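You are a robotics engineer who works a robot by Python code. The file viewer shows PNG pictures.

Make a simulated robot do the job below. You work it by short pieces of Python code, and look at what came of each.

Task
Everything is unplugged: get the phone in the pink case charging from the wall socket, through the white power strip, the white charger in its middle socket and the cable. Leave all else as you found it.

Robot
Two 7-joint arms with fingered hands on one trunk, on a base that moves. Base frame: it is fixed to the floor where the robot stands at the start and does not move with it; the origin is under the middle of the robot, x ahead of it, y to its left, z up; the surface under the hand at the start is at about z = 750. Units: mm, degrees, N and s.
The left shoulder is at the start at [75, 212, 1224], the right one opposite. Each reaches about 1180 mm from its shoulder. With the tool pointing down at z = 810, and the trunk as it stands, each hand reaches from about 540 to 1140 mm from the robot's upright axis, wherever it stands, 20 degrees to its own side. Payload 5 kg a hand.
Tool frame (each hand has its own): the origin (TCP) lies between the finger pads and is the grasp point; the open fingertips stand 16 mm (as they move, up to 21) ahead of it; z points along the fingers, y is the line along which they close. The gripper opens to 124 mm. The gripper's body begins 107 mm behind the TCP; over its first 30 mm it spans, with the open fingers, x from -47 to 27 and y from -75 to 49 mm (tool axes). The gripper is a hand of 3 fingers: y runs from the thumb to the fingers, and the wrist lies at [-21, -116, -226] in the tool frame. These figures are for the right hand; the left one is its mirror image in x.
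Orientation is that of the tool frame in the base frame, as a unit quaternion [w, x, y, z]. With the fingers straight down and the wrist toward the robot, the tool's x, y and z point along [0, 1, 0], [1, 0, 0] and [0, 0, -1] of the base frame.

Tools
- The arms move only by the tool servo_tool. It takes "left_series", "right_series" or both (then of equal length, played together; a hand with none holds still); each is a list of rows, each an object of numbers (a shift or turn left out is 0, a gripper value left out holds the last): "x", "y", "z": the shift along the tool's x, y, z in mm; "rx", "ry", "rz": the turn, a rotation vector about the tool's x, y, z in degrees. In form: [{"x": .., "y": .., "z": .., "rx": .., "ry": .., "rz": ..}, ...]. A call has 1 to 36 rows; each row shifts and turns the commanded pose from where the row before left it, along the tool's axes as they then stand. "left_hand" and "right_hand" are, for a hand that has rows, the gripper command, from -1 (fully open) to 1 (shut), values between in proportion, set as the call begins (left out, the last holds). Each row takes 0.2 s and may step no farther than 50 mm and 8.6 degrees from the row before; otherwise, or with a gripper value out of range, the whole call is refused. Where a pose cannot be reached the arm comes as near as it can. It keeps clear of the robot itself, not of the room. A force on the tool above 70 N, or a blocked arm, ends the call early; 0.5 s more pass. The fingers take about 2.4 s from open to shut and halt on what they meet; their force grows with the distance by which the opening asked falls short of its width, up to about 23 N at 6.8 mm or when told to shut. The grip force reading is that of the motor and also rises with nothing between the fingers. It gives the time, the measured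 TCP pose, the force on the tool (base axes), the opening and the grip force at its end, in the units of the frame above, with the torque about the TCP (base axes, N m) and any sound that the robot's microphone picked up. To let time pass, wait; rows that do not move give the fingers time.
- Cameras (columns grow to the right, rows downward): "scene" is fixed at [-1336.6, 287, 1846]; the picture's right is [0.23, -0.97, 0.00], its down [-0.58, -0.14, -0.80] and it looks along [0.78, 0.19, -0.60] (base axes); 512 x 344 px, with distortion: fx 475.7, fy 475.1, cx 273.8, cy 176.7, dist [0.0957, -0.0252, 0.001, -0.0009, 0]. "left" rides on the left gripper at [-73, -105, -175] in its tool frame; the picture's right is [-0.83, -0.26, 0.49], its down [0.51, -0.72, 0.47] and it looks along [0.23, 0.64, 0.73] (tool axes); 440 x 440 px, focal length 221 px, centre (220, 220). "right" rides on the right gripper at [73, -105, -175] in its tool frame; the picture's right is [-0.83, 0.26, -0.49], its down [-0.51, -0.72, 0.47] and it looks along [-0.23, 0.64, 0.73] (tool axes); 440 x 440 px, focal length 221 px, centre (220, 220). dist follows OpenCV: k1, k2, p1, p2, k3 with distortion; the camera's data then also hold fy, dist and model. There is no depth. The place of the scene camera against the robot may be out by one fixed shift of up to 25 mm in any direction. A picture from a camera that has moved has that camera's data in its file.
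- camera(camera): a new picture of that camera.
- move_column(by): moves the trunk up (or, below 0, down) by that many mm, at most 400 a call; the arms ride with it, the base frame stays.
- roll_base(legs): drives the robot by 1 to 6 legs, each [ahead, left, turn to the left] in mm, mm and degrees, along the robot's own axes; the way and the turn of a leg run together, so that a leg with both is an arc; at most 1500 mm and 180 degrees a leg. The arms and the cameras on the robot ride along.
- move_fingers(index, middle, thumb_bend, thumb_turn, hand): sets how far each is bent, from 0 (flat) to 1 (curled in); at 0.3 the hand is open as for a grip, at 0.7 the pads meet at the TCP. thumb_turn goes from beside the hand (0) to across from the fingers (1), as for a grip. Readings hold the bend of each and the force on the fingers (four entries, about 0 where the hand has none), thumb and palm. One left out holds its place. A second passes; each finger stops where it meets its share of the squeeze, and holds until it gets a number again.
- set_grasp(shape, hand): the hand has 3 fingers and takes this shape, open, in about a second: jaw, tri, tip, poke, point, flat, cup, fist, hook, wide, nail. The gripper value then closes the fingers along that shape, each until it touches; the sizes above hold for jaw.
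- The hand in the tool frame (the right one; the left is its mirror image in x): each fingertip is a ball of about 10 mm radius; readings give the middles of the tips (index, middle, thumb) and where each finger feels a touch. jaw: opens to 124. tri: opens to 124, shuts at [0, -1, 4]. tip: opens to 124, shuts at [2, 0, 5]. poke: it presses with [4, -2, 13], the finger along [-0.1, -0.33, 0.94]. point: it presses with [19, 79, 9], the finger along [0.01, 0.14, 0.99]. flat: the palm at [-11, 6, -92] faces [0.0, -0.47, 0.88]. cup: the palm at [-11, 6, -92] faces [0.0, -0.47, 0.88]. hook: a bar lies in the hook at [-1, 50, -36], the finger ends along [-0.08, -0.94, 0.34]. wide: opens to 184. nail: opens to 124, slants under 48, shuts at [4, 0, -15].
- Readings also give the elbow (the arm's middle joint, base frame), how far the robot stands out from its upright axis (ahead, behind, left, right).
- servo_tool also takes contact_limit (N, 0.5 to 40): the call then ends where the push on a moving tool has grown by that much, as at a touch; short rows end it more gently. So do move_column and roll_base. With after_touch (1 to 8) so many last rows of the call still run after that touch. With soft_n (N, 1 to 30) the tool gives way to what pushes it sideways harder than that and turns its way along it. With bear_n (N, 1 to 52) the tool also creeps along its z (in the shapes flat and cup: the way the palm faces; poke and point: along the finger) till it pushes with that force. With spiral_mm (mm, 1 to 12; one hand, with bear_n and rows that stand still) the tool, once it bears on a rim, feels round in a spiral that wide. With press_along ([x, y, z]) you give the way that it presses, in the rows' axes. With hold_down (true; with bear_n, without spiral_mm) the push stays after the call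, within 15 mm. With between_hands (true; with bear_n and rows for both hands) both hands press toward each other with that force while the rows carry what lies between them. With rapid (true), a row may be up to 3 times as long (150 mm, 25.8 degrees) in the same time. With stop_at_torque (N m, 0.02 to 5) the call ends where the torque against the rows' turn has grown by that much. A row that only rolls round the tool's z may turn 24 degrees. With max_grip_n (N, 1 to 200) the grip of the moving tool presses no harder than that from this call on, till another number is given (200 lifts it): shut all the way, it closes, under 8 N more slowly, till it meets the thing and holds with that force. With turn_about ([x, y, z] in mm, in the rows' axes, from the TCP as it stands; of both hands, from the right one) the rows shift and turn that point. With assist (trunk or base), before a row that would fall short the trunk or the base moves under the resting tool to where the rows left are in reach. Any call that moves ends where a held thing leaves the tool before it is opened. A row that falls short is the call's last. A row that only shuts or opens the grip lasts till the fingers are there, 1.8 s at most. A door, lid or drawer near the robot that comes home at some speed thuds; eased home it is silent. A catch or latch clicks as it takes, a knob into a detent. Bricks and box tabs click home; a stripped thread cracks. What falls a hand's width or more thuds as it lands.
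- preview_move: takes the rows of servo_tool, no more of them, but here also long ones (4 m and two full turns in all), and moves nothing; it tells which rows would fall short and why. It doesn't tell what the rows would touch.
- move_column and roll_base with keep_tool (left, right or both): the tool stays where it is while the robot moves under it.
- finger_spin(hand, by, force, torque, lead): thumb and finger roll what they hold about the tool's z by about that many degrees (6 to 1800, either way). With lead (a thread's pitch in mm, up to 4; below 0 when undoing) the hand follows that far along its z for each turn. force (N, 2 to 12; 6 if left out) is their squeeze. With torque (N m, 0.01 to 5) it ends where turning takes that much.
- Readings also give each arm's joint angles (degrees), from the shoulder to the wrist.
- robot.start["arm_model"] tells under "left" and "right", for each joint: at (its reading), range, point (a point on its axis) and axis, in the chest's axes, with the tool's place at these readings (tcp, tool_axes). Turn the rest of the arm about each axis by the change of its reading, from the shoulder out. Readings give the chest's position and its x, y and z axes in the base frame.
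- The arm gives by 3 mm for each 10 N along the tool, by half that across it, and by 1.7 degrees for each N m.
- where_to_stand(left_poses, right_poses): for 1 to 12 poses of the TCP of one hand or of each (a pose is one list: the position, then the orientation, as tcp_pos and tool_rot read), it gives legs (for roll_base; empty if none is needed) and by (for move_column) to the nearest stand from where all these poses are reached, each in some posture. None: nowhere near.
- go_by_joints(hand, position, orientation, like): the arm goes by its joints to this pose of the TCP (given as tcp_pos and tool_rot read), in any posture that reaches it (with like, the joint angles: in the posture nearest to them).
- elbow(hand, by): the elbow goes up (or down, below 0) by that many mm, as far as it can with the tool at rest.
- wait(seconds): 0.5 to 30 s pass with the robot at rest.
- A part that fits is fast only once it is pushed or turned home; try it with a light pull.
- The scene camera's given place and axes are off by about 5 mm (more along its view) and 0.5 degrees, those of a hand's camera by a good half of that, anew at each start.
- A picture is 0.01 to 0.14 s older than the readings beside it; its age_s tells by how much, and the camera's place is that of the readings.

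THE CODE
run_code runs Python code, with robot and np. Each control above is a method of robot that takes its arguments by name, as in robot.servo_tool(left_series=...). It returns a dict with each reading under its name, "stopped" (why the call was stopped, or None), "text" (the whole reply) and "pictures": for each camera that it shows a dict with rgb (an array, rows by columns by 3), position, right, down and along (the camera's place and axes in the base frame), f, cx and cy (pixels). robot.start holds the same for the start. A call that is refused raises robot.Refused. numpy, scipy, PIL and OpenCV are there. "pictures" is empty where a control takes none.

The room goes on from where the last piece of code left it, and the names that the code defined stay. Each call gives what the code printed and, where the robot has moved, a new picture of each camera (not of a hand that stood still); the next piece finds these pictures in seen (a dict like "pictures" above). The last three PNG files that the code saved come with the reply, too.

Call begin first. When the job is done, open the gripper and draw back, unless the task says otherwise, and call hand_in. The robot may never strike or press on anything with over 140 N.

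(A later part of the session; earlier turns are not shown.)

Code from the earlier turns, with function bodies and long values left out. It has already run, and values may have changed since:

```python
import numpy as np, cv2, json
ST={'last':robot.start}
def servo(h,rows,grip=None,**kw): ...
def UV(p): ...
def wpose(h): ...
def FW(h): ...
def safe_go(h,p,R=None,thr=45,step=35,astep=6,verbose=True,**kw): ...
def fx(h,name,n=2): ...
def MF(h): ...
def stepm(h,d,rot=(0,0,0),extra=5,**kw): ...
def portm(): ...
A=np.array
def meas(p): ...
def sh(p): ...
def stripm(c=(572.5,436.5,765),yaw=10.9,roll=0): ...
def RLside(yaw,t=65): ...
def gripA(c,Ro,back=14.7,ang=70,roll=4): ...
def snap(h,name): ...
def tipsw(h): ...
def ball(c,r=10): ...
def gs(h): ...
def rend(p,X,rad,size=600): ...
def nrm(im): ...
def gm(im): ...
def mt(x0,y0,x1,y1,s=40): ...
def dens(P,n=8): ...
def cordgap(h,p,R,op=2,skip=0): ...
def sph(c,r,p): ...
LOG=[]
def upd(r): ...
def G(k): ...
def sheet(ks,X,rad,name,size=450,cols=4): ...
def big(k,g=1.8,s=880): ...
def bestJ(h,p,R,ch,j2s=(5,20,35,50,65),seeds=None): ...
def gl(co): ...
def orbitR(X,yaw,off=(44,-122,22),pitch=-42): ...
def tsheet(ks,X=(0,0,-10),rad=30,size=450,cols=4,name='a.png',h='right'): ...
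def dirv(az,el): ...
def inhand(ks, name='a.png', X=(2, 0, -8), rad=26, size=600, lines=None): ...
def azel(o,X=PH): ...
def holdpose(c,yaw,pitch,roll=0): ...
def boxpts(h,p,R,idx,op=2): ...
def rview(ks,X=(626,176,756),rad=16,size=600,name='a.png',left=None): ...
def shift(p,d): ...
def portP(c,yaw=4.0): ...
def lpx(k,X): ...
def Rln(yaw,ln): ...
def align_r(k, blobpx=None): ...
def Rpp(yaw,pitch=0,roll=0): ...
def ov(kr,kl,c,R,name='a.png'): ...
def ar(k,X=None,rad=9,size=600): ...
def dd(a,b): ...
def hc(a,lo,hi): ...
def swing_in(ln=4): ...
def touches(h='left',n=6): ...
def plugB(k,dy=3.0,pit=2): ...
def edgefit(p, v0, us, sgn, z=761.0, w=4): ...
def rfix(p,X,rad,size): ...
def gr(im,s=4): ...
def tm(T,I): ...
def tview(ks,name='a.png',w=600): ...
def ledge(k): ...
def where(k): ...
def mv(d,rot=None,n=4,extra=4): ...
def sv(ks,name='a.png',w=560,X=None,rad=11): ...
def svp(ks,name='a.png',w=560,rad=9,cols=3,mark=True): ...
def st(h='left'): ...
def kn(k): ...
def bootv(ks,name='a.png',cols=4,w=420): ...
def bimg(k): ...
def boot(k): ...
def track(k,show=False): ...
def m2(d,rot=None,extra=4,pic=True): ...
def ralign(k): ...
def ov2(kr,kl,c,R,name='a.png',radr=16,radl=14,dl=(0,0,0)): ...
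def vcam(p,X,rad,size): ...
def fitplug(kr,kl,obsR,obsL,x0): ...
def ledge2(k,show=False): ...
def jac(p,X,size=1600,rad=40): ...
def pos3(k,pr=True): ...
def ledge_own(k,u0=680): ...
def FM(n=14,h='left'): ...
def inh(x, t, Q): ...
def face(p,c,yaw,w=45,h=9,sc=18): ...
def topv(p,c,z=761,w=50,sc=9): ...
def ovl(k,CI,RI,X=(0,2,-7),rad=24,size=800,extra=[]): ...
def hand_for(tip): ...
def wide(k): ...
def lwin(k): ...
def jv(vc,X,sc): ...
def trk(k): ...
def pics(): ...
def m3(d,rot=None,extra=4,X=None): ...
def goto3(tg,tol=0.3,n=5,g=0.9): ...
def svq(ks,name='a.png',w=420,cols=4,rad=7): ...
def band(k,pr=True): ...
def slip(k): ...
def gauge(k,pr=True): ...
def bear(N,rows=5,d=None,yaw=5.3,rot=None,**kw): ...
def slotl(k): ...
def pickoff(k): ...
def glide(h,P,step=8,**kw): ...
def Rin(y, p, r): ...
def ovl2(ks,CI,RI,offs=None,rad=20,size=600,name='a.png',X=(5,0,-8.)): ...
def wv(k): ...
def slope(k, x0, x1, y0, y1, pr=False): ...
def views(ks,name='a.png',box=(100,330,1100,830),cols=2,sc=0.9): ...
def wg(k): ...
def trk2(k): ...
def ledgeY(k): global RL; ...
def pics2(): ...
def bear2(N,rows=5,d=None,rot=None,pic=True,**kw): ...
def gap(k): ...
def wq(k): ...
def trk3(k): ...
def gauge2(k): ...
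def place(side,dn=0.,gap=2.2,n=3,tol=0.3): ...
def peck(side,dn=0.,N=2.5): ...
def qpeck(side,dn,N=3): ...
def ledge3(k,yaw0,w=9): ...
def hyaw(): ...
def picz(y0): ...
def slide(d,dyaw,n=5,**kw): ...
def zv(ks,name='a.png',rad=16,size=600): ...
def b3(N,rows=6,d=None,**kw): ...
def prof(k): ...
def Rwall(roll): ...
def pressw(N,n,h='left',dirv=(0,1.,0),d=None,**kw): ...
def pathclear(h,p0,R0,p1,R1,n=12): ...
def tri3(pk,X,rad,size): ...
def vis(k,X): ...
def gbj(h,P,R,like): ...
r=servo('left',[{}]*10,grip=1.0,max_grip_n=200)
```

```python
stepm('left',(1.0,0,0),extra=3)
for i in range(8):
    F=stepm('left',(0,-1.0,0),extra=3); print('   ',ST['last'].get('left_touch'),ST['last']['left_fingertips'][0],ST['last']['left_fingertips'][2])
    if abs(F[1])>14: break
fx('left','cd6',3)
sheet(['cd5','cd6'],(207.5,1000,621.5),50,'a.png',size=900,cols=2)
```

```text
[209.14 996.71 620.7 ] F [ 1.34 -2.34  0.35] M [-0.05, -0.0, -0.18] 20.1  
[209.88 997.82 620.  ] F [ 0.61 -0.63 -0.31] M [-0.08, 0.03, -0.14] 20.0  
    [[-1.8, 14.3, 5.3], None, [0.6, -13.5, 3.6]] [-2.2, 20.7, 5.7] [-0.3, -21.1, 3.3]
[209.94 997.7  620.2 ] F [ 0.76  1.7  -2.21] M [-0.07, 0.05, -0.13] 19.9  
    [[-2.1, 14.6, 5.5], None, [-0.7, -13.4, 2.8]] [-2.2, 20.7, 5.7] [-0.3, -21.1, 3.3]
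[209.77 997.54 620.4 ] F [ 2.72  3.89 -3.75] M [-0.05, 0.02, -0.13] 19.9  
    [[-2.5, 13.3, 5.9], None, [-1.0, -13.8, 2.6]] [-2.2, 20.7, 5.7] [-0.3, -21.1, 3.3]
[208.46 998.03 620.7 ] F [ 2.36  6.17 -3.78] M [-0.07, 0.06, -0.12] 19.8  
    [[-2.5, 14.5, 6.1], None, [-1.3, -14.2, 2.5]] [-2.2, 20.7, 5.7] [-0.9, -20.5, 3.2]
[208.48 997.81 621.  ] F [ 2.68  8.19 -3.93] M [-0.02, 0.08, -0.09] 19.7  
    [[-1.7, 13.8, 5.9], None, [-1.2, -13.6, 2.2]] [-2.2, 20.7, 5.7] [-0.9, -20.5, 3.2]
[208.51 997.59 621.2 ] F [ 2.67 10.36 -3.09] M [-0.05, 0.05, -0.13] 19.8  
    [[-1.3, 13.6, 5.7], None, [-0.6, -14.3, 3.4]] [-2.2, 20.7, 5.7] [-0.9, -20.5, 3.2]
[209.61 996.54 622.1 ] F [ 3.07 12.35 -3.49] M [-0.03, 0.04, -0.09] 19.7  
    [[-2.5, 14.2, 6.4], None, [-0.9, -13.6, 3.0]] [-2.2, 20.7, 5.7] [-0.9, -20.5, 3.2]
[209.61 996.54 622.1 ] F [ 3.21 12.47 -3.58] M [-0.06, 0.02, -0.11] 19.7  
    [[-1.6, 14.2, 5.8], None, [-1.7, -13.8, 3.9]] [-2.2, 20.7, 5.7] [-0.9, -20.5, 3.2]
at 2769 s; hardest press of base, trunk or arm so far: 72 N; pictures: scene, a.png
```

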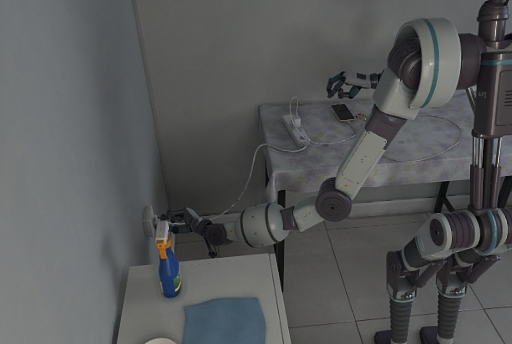

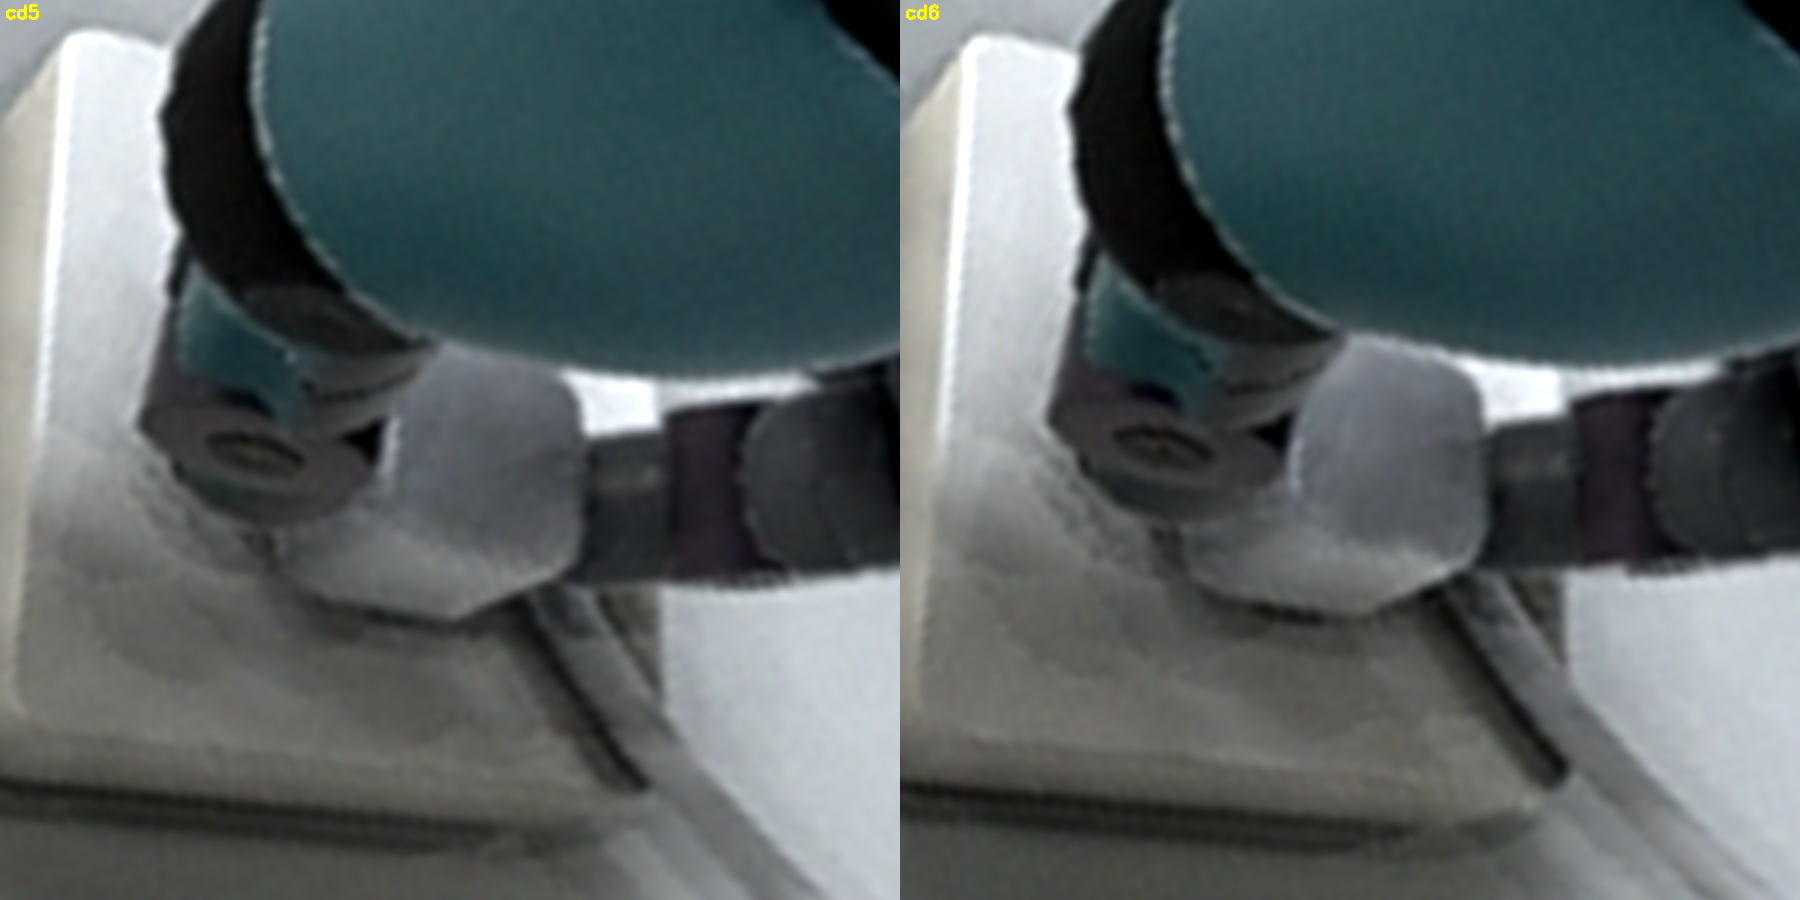

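```python
F=stepm('left',(0.8,0,-1.0),extra=3)
for i in range(6):
    F=stepm('left',(np.clip(F[0]*0.2,-.5,.5),-1.0,np.clip(F[2]*0.2,-.5,.5)),extra=4); print('   ',ST['last'].get('left_touch'),ST['last']['left_fingertips'][0],ST['last']['left_fingertips'][2])
    if abs(F[1])>22 or F[1]<6 or ST['last']['left_width']<17: break
fx('left','cd7',3)
sheet(['cd6','cd7'],(207.5,1000,621.5),50,'a.png',size=900,cols=2)
```

```text
[209.89 996.43 622.1 ] F [ 1.51 12.68 -0.06] M [-0.02, 0.03, -0.09] 19.5  
[209.99 996.4  622.  ] F [ 0.98 14.65  0.11] M [-0.01, 0.0, -0.06] 19.4  
    [[-1.8, 13.9, 5.5], None, [-1.6, -13.6, 3.2]] [-2.4, 19.5, 6.6] [-0.9, -22.0, 2.7]
[210.01 996.17 622.4 ] F [ 1.1  16.45 -0.11] M [-0.04, -0.0, -0.06] 19.4  
    [[-2.3, 13.5, 6.4], None, [-0.8, -13.5, 3.4]] [-2.4, 19.5, 6.6] [-0.9, -22.0, 2.7]
[210.01 996.17 622.4 ] F [ 1.24 16.25  0.16] M [-0.02, 0.02, -0.06] 19.4  
    [[-1.9, 14.1, 6.1], None, [-1.2, -14.1, 3.5]] [-2.4, 19.5, 6.6] [-0.9, -22.0, 2.7]
[209.99 996.4  622.2 ] F [ 1.9  18.77  0.07] M [-0.05, 0.02, -0.08] 19.3  
    [[-1.7, 13.4, 5.8], None, [-1.2, -13.7, 3.3]] [-2.4, 19.5, 6.6] [-0.9, -22.0, 2.7]
[210.2 996.1 622.4] F [ 0.67 20.66 -5.19] M [-0.04, 0.04, -0.02] 18.6  
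    [[-1.8, 14.6, 6.0], None, [-1.4, -14.5, 2.7]] [-2.4, 19.5, 6.6] [-0.9, -22.0, 2.7]
[210.2 996.1 622.4] F [ 0.96 20.49 -5.55] M [-0.06, 0.0, -0.04] 18.6  
    [[-2.1, 13.8, 6.3], None, [-0.8, -13.7, 3.3]] [-2.4, 19.5, 6.6] [-0.9, -22.0, 2.7]
at 2776 s; hardest press of base, trunk or arm so far: 72 N; pictures: scene, a.png
```

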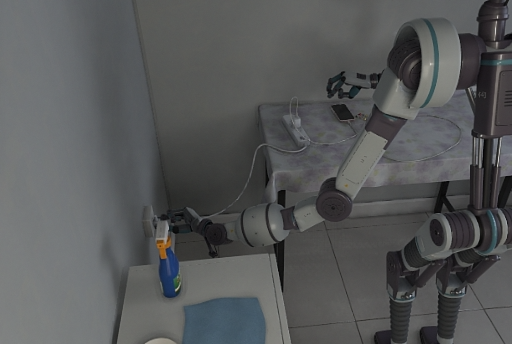

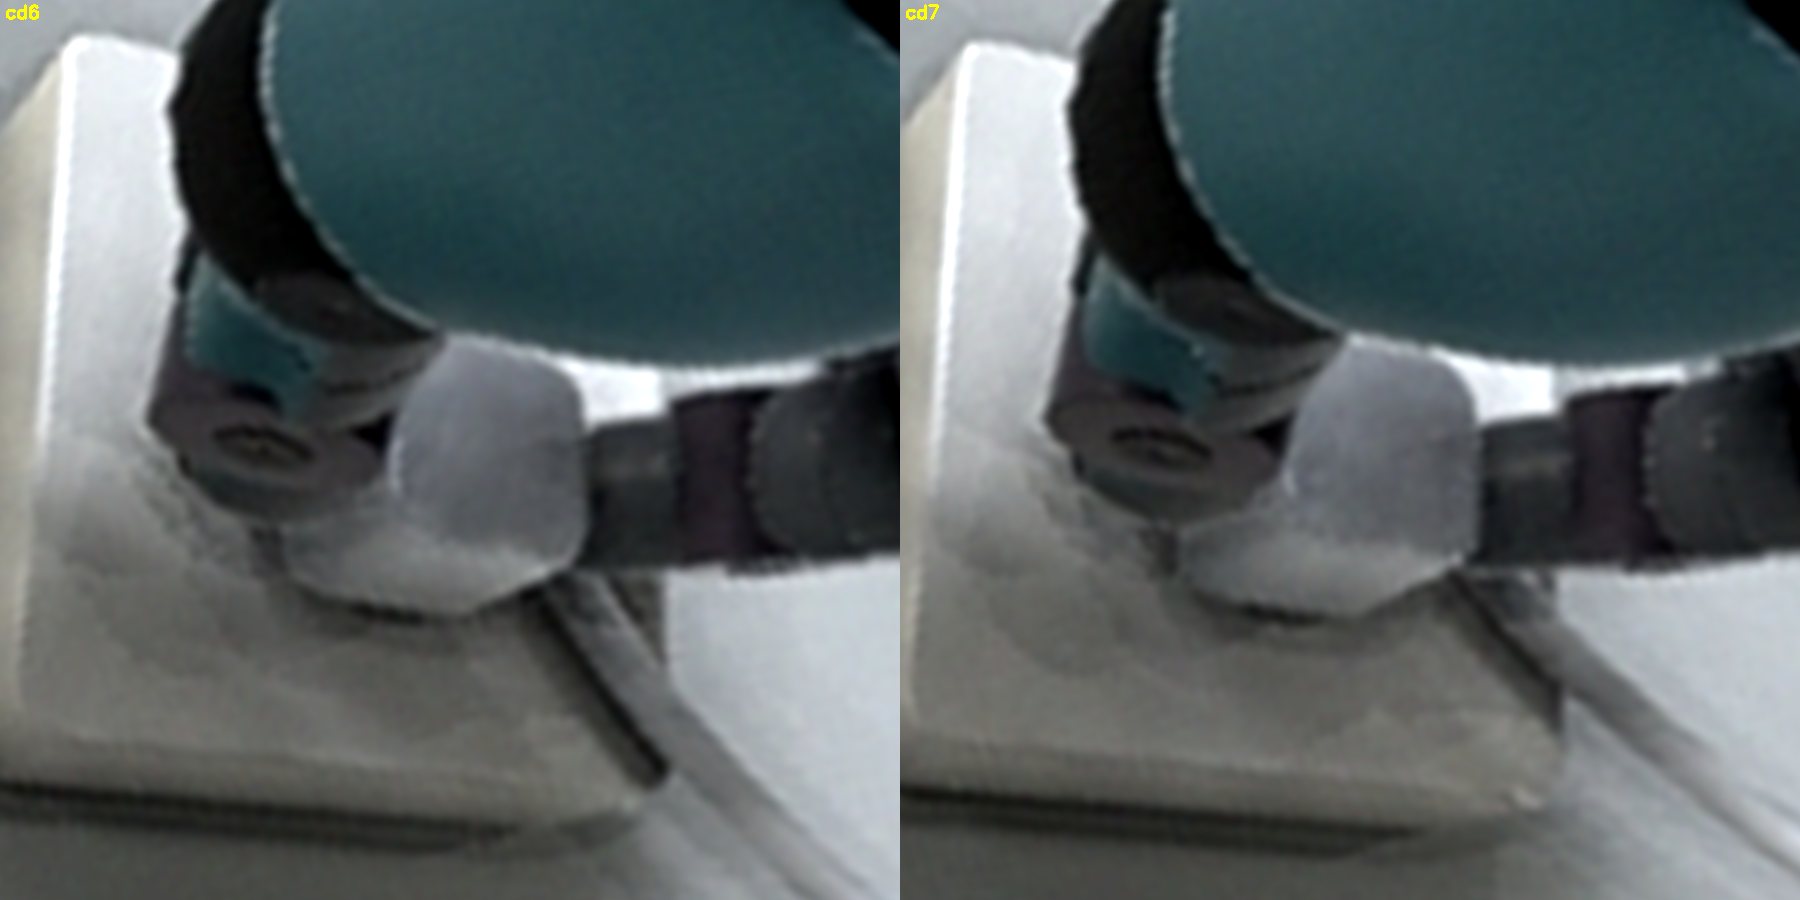

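```python
F=stepm('left',(0,0,-1.0),extra=4)
for i in range(3):
    r=upd(robot.wait(seconds=2)); print(wpose('left')[0],MF('left'),r['left_width'],r.get('left_touch'))
fx('left','cd8',3); fx('right','cd8r',3)
sheet(['cd7','cd8'],(207.5,1000,621.5),50,'a.png',size=900,cols=2)
```

```text
[210.35 995.94 622.1 ] F [-0.03 20.78 -2.22] M [0.01, -0.0, -0.01] 18.4  
[210.35 995.94 622.1 ] [-0.22 20.5  -2.17] 18.4 [[-2.0, 14.0, 6.3], None, [-1.0, -13.7, 2.7]]
[210.35 995.94 622.1 ] [-0.28 20.31 -1.89] 18.4 [[-1.7, 14.0, 6.7], None, [-0.8, -13.5, 2.4]]
[210.32 995.85 622.1 ] [-0.26 20.54 -1.86] 18.4 [[-2.3, 15.0, 5.7], None, [-1.1, -14.1, 3.0]]
at 2783 s; hardest press of base, trunk or arm so far: 72 N; pictures: scene, a.png
```

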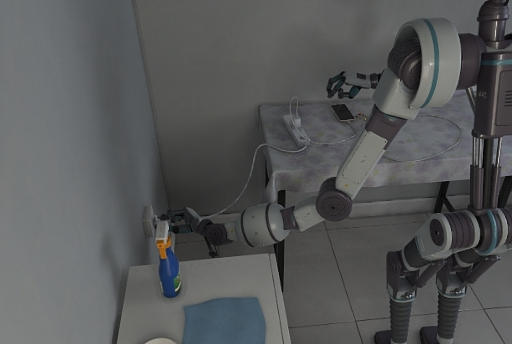

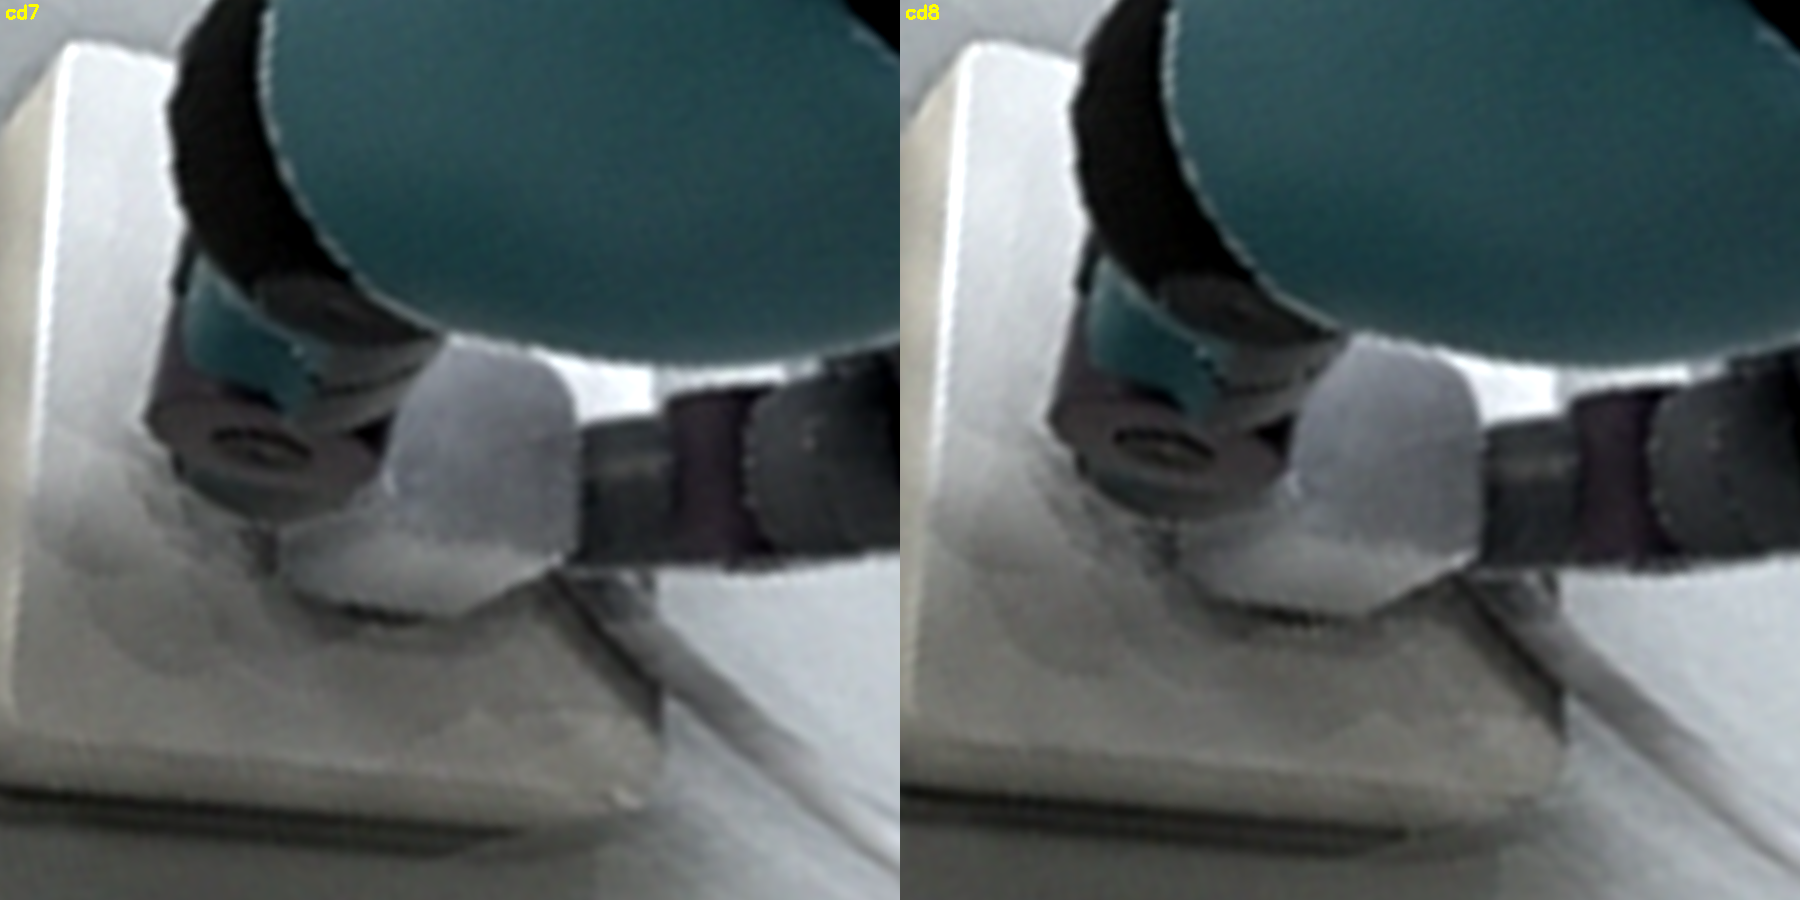

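```python
Fp=20.5
for i in range(10):
    F=stepm('left',(np.clip(F[0]*0.2,-.4,.4),-0.8,np.clip(F[2]*0.15,-.4,.4)),extra=4); print('   ',ST['last'].get('left_touch'),ST['last']['left_fingertips'][0],ST['last']['left_fingertips'][2])
    if F[1]>31 or F[1]<Fp-2.5 or ST['last']['left_width']<15: break
    Fp=F[1]
fx('left','cd9',3)
sheet(['cd8','cd9'],(207.5,1000,621.5),50,'a.png',size=900,cols=2)
```

```text
[210.11 994.43 622.7 ] F [ 0.96 21.18 -1.86] M [-0.01, -0.01, -0.01] 18.3  
    [[-2.2, 14.2, 5.8], None, [-0.9, -14.3, 1.9]] [-2.4, 19.5, 6.6] [-0.9, -22.0, 2.7]
[210.91 993.71 621.7 ] F [-0.35 20.75 -2.17] M [0.01, 0.02, -0.02] 18.3  
    [[-2.2, 14.4, 6.7], None, [-0.8, -14.3, 2.6]] [-2.4, 19.5, 6.6] [-0.9, -22.0, 2.7]
[209.76 993.49 622.6 ] F [-0.35 20.98 -1.91] M [0.01, 0.04, -0.03] 18.3  
    [[-1.4, 14.9, 5.9], None, [-0.7, -13.7, 4.0]] [-2.4, 19.5, 6.6] [-0.9, -22.0, 2.7]
   >>> HEARD pop at 2787.7
[211.37 980.62 619.6 ] F [-1.16  5.11 -0.4 ] M [0.05, -0.01, 0.04] 19.0  
    [[-1.8, 14.9, 6.0], None, [0.3, -14.0, 2.7]] [-2.4, 19.5, 6.6] [0.1, -22.0, 3.6]
at 2788 s; hardest press of base, trunk or arm so far: 72 N; pictures: scene, left, a.png
```

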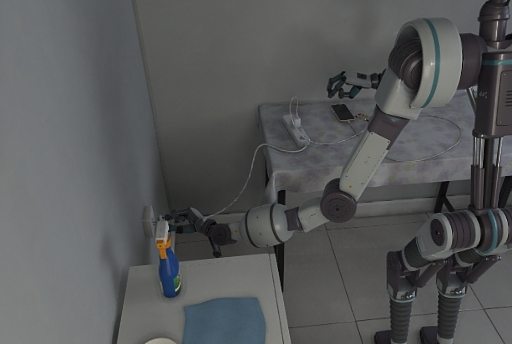

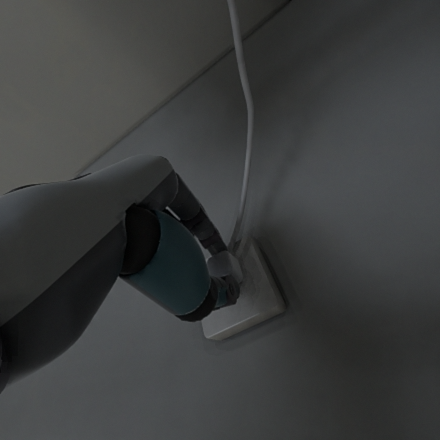

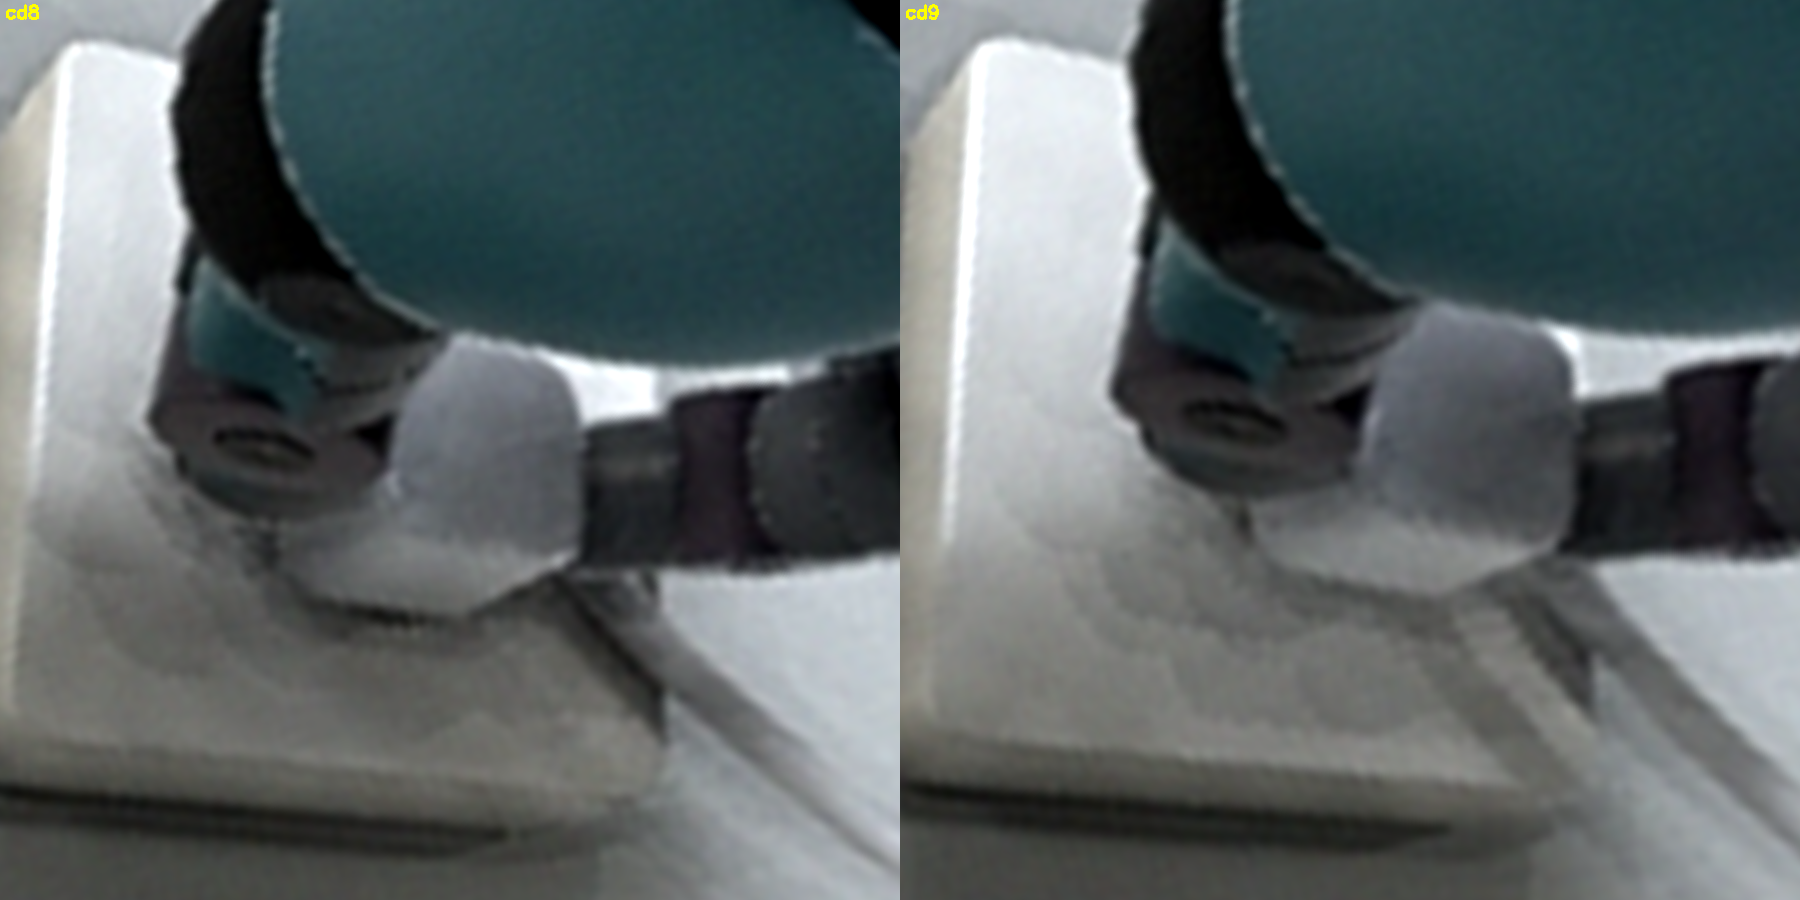

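```python
fx('right','ce0r',6)
n0=len(LOG)
for i in range(16):
    F=stepm('left',(np.clip(F[0]*0.2,-.4,.4),1.5,np.clip(F[2]*0.15,-.4,.4)),extra=3)
    if F[1]<-20 or len(LOG)>n0 or abs(F[0])>6 or abs(F[2])>6: break
fx('left','ce1',3); fx('right','ce1r',6)
sheet(['cd9','ce1'],(207.5,1000,621.5),50,'a.png',size=900,cols=2)
```

```text
[211.28 980.66 619.6 ] F [-0.98 -2.05  0.75] M [0.06, 0.03, 0.09] 19.0  
[212.19 983.95 618.3 ] F [-1.17 -1.3   0.44] M [0.01, -0.0, 0.04] 19.0  
[210.83 986.05 618.5 ] F [-0.7  -2.79  0.93] M [0.06, 0.05, 0.05] 19.0  
[210.63 986.66 618.5 ] F [-0.42 -4.04  0.33] M [0.06, 0.01, 0.02] 19.0  
[210.45 985.88 618.3 ] F [-1.23 -5.81  0.46] M [0.05, -0.04, 0.08] 19.0  
[210.27 986.26 618.2 ] F [-0.59 -9.11  0.24] M [0.05, -0.03, 0.02] 19.4  
[210.52 986.92 618.6 ] F [ -0.76 -10.99   0.83] M [0.06, -0.04, -0.01] 19.5  
[210.5  987.46 618.3 ] F [ -1.11 -12.86   1.17] M [0.05, -0.04, 0.03] 19.3  
[209.78 990.39 619.2 ] F [ -0.94 -11.09   0.51] M [0.05, -0.03, 0.0] 19.3  
[209.46 991.26 618.9 ] F [ -0.42 -11.23   0.54] M [0.05, -0.07, 0.0] 19.4  
[209.47 991.57 619.1 ] F [ -0.99 -13.24  -0.16] M [0.05, -0.04, 0.02] 19.4  
[210.02 991.9  619.4 ] F [ -1.14 -15.02   0.44] M [0.02, -0.04, 0.02] 19.6  
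[210.01 992.44 619.3 ] F [ -0.64 -17.46   0.91] M [0.06, -0.07, 0.0] 19.4  
[209.4  992.24 618.6 ] F [ -0.27 -20.27   1.34] M [0.01, -0.06, -0.01] 19.5
at 2801 s; hardest press of base, trunk or arm so far: 72 N; pictures: scene, left, a.png
```

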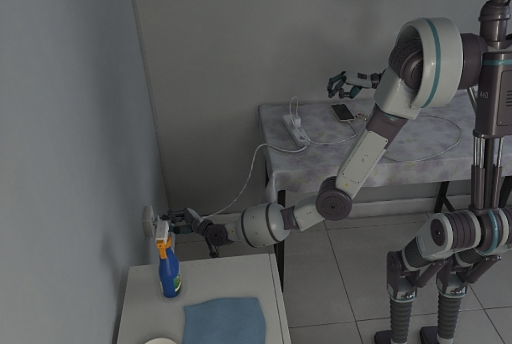

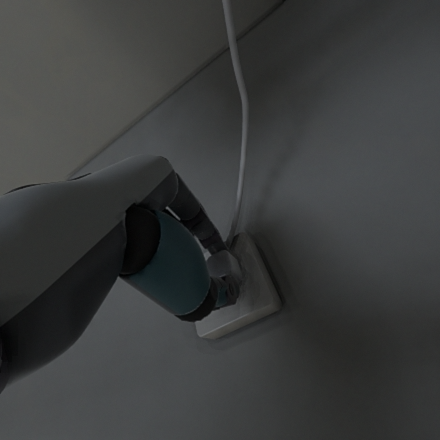

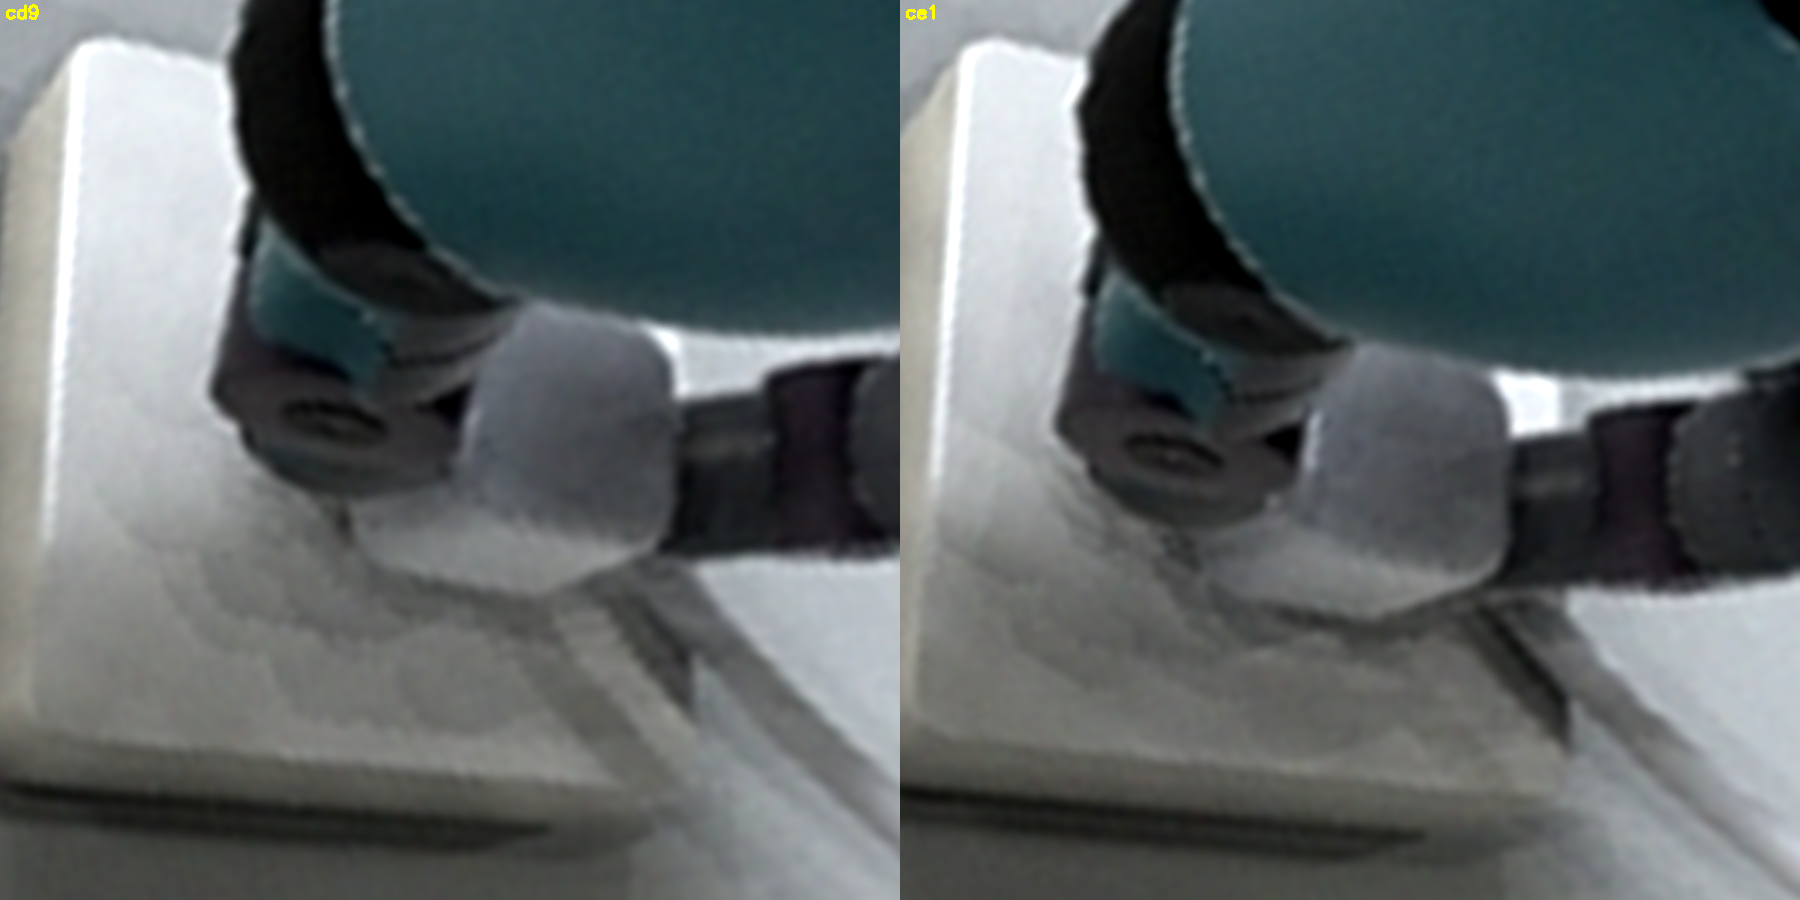

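```python
for i in range(6):
    F=stepm('left',(np.clip(F[0]*0.2,-.4,.4),1.2,np.clip(F[2]*0.15,-.4,.4)),extra=6); print('   ',ST['last'].get('left_touch'))
    if F[1]<-28 or len(LOG)>n0 or abs(F[0])>6 or abs(F[2])>6: break
fx('left','ce2',3); fx('right','ce2r',6)
sheet(['cd5','ce2'],(207.5,1000,621.5),50,'a.png',size=900,cols=2)
sheet(['cd8r','ce0r','ce2r'],(478,398,781),40,'b.png',size=600,cols=3)
```

```text
[209.41 992.56 618.5 ] F [ -0.14 -22.1    1.85] M [0.05, -0.05, -0.01] 19.8  
    [[-1.3, 13.6, 4.7], None, [-0.1, -13.8, 2.9]]
[208.46 994.3  618.3 ] F [ -0.89 -24.28   2.49] M [0.03, -0.03, -0.01] 19.9  
    [[-1.7, 14.1, 6.0], None, [0.0, -14.0, 3.4]]
[208.22 994.81 618.4 ] F [  0.66 -26.36   1.28] M [0.02, -0.05, -0.01] 20.0  
    [[-1.6, 14.4, 5.4], None, [-0.4, -14.2, 3.2]]
[208.16 994.94 618.5 ] F [  1.07 -26.72   1.2 ] M [0.03, -0.05, 0.01] 20.0  
    [[-2.6, 13.5, 5.0], None, [-0.2, -13.6, 2.8]]
[210.26 994.27 620.2 ] F [ -0.08 -29.03   1.73] M [-0.0, -0.06, 0.0] 20.1  
    [[-2.1, 13.5, 5.9], None, [-0.4, -14.1, 3.1]]
at 2808 s; hardest press of base, trunk or arm so far: 72 N; pictures: scene, a.png, b.png
```

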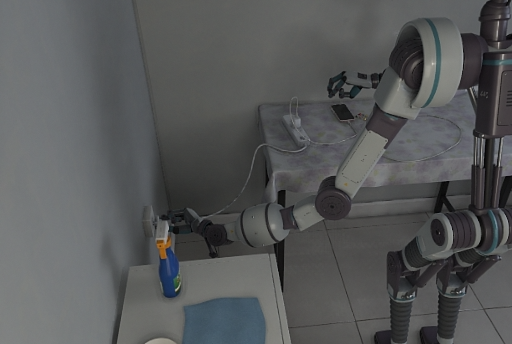

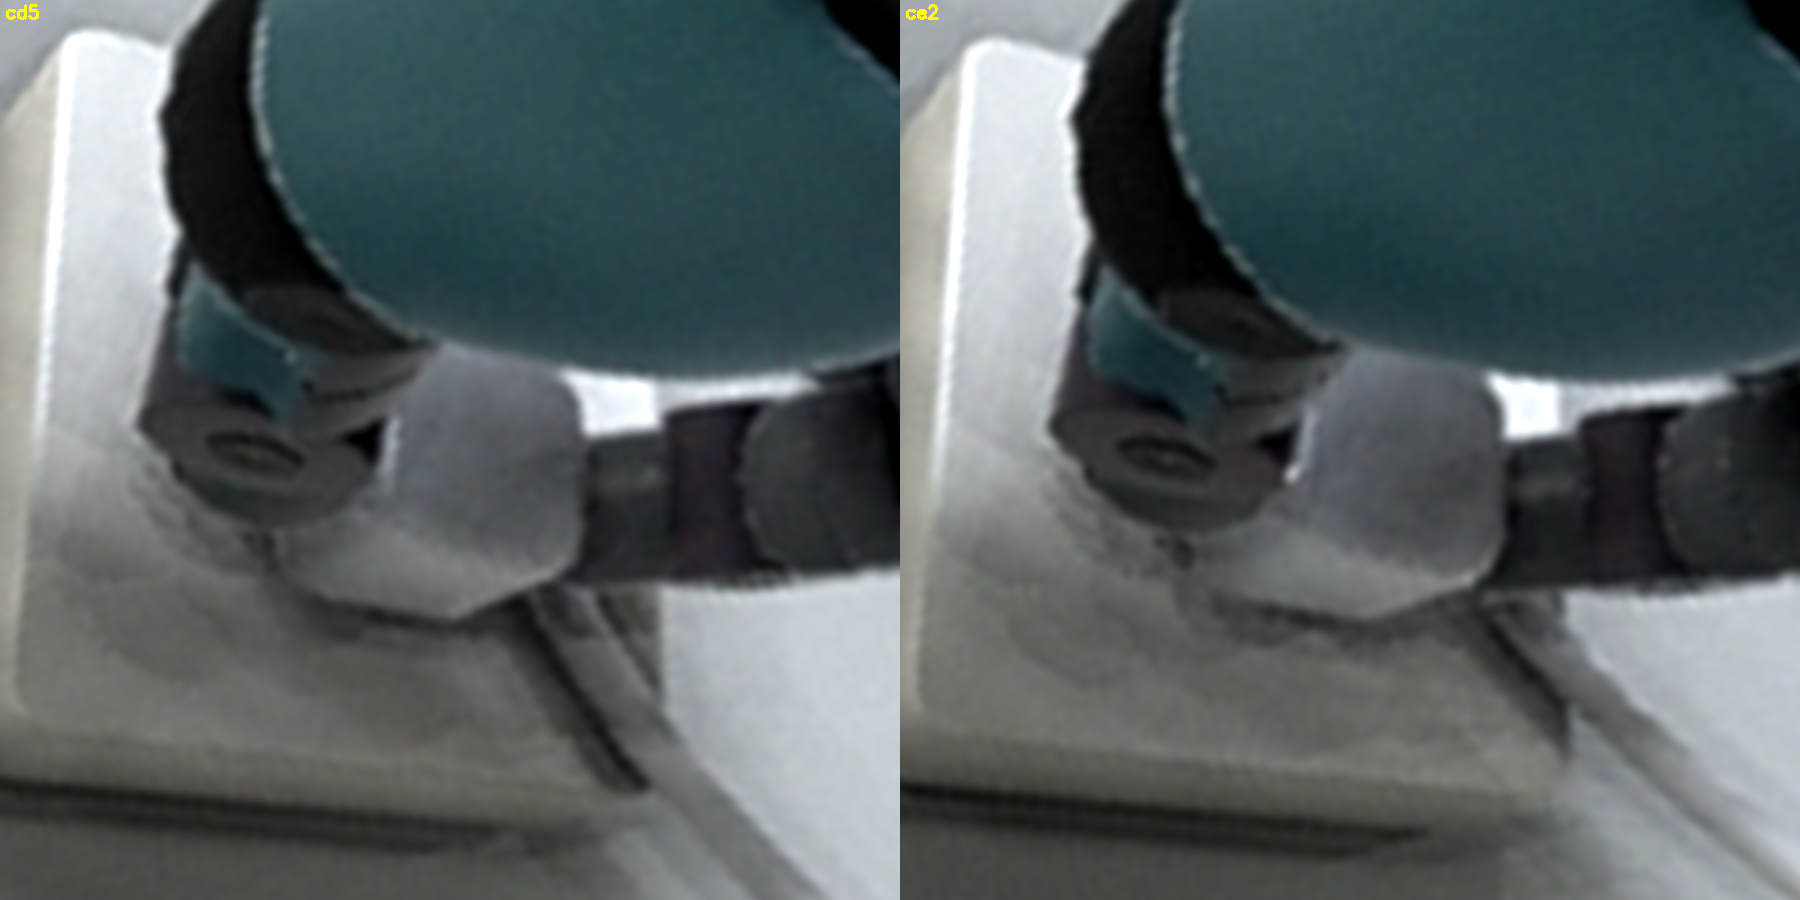

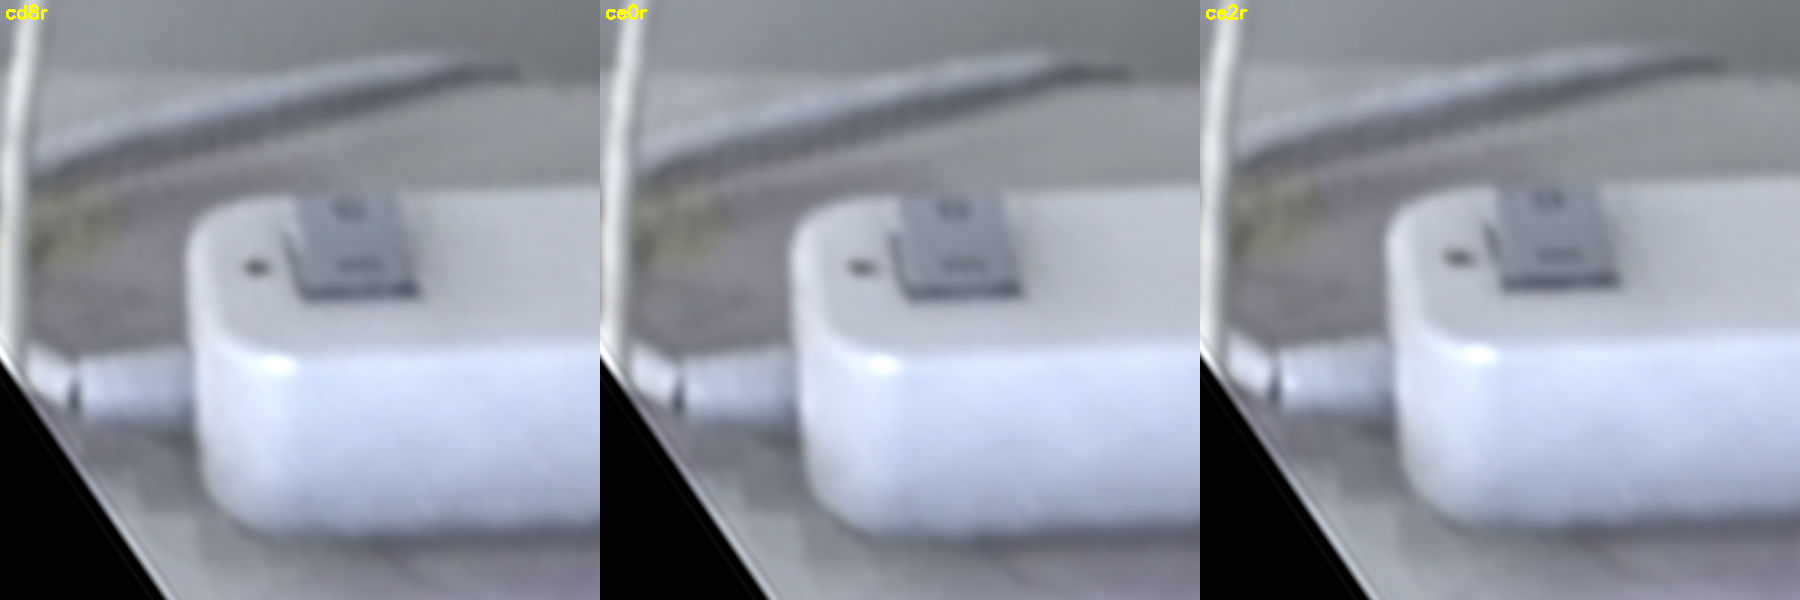

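```python
for i in range(6):
    F=stepm('left',(np.clip(F[0]*0.2,-.4,.4),1.0,np.clip(F[2]*0.15,-.4,.4)),extra=7); print('   ',ST['last'].get('left_touch'))
    if F[1]<-36 or len(LOG)>n0 or abs(F[0])>6 or abs(F[2])>6: break
fx('left','ce3',3); fx('right','ce3r',6)
sheet(['cd5','ce3'],(207.5,1000,621.5),50,'a.png',size=900,cols=2)
sheet(['cd8r','ce0r','ce3r'],(478,398,781),40,'b.png',size=600,cols=3)
```

```text
[210.27 994.58 620.1 ] F [  0.3  -31.09   1.85] M [0.02, -0.08, -0.06] 20.4  
    [[-2.3, 13.7, 4.8], None, [0.2, -14.0, 3.2]]
   >>> HEARD snap at 2811.4
[209.58 998.47 618.7 ] F [  0.62 -31.16   1.08] M [0.01, -0.04, -0.15] 20.6  
    [[-1.4, 14.1, 4.8], None, [-1.0, -13.8, 2.3]]
at 2812 s; hardest press of base, trunk or arm so far: 72 N; pictures: scene, left, a.png, b.png
```

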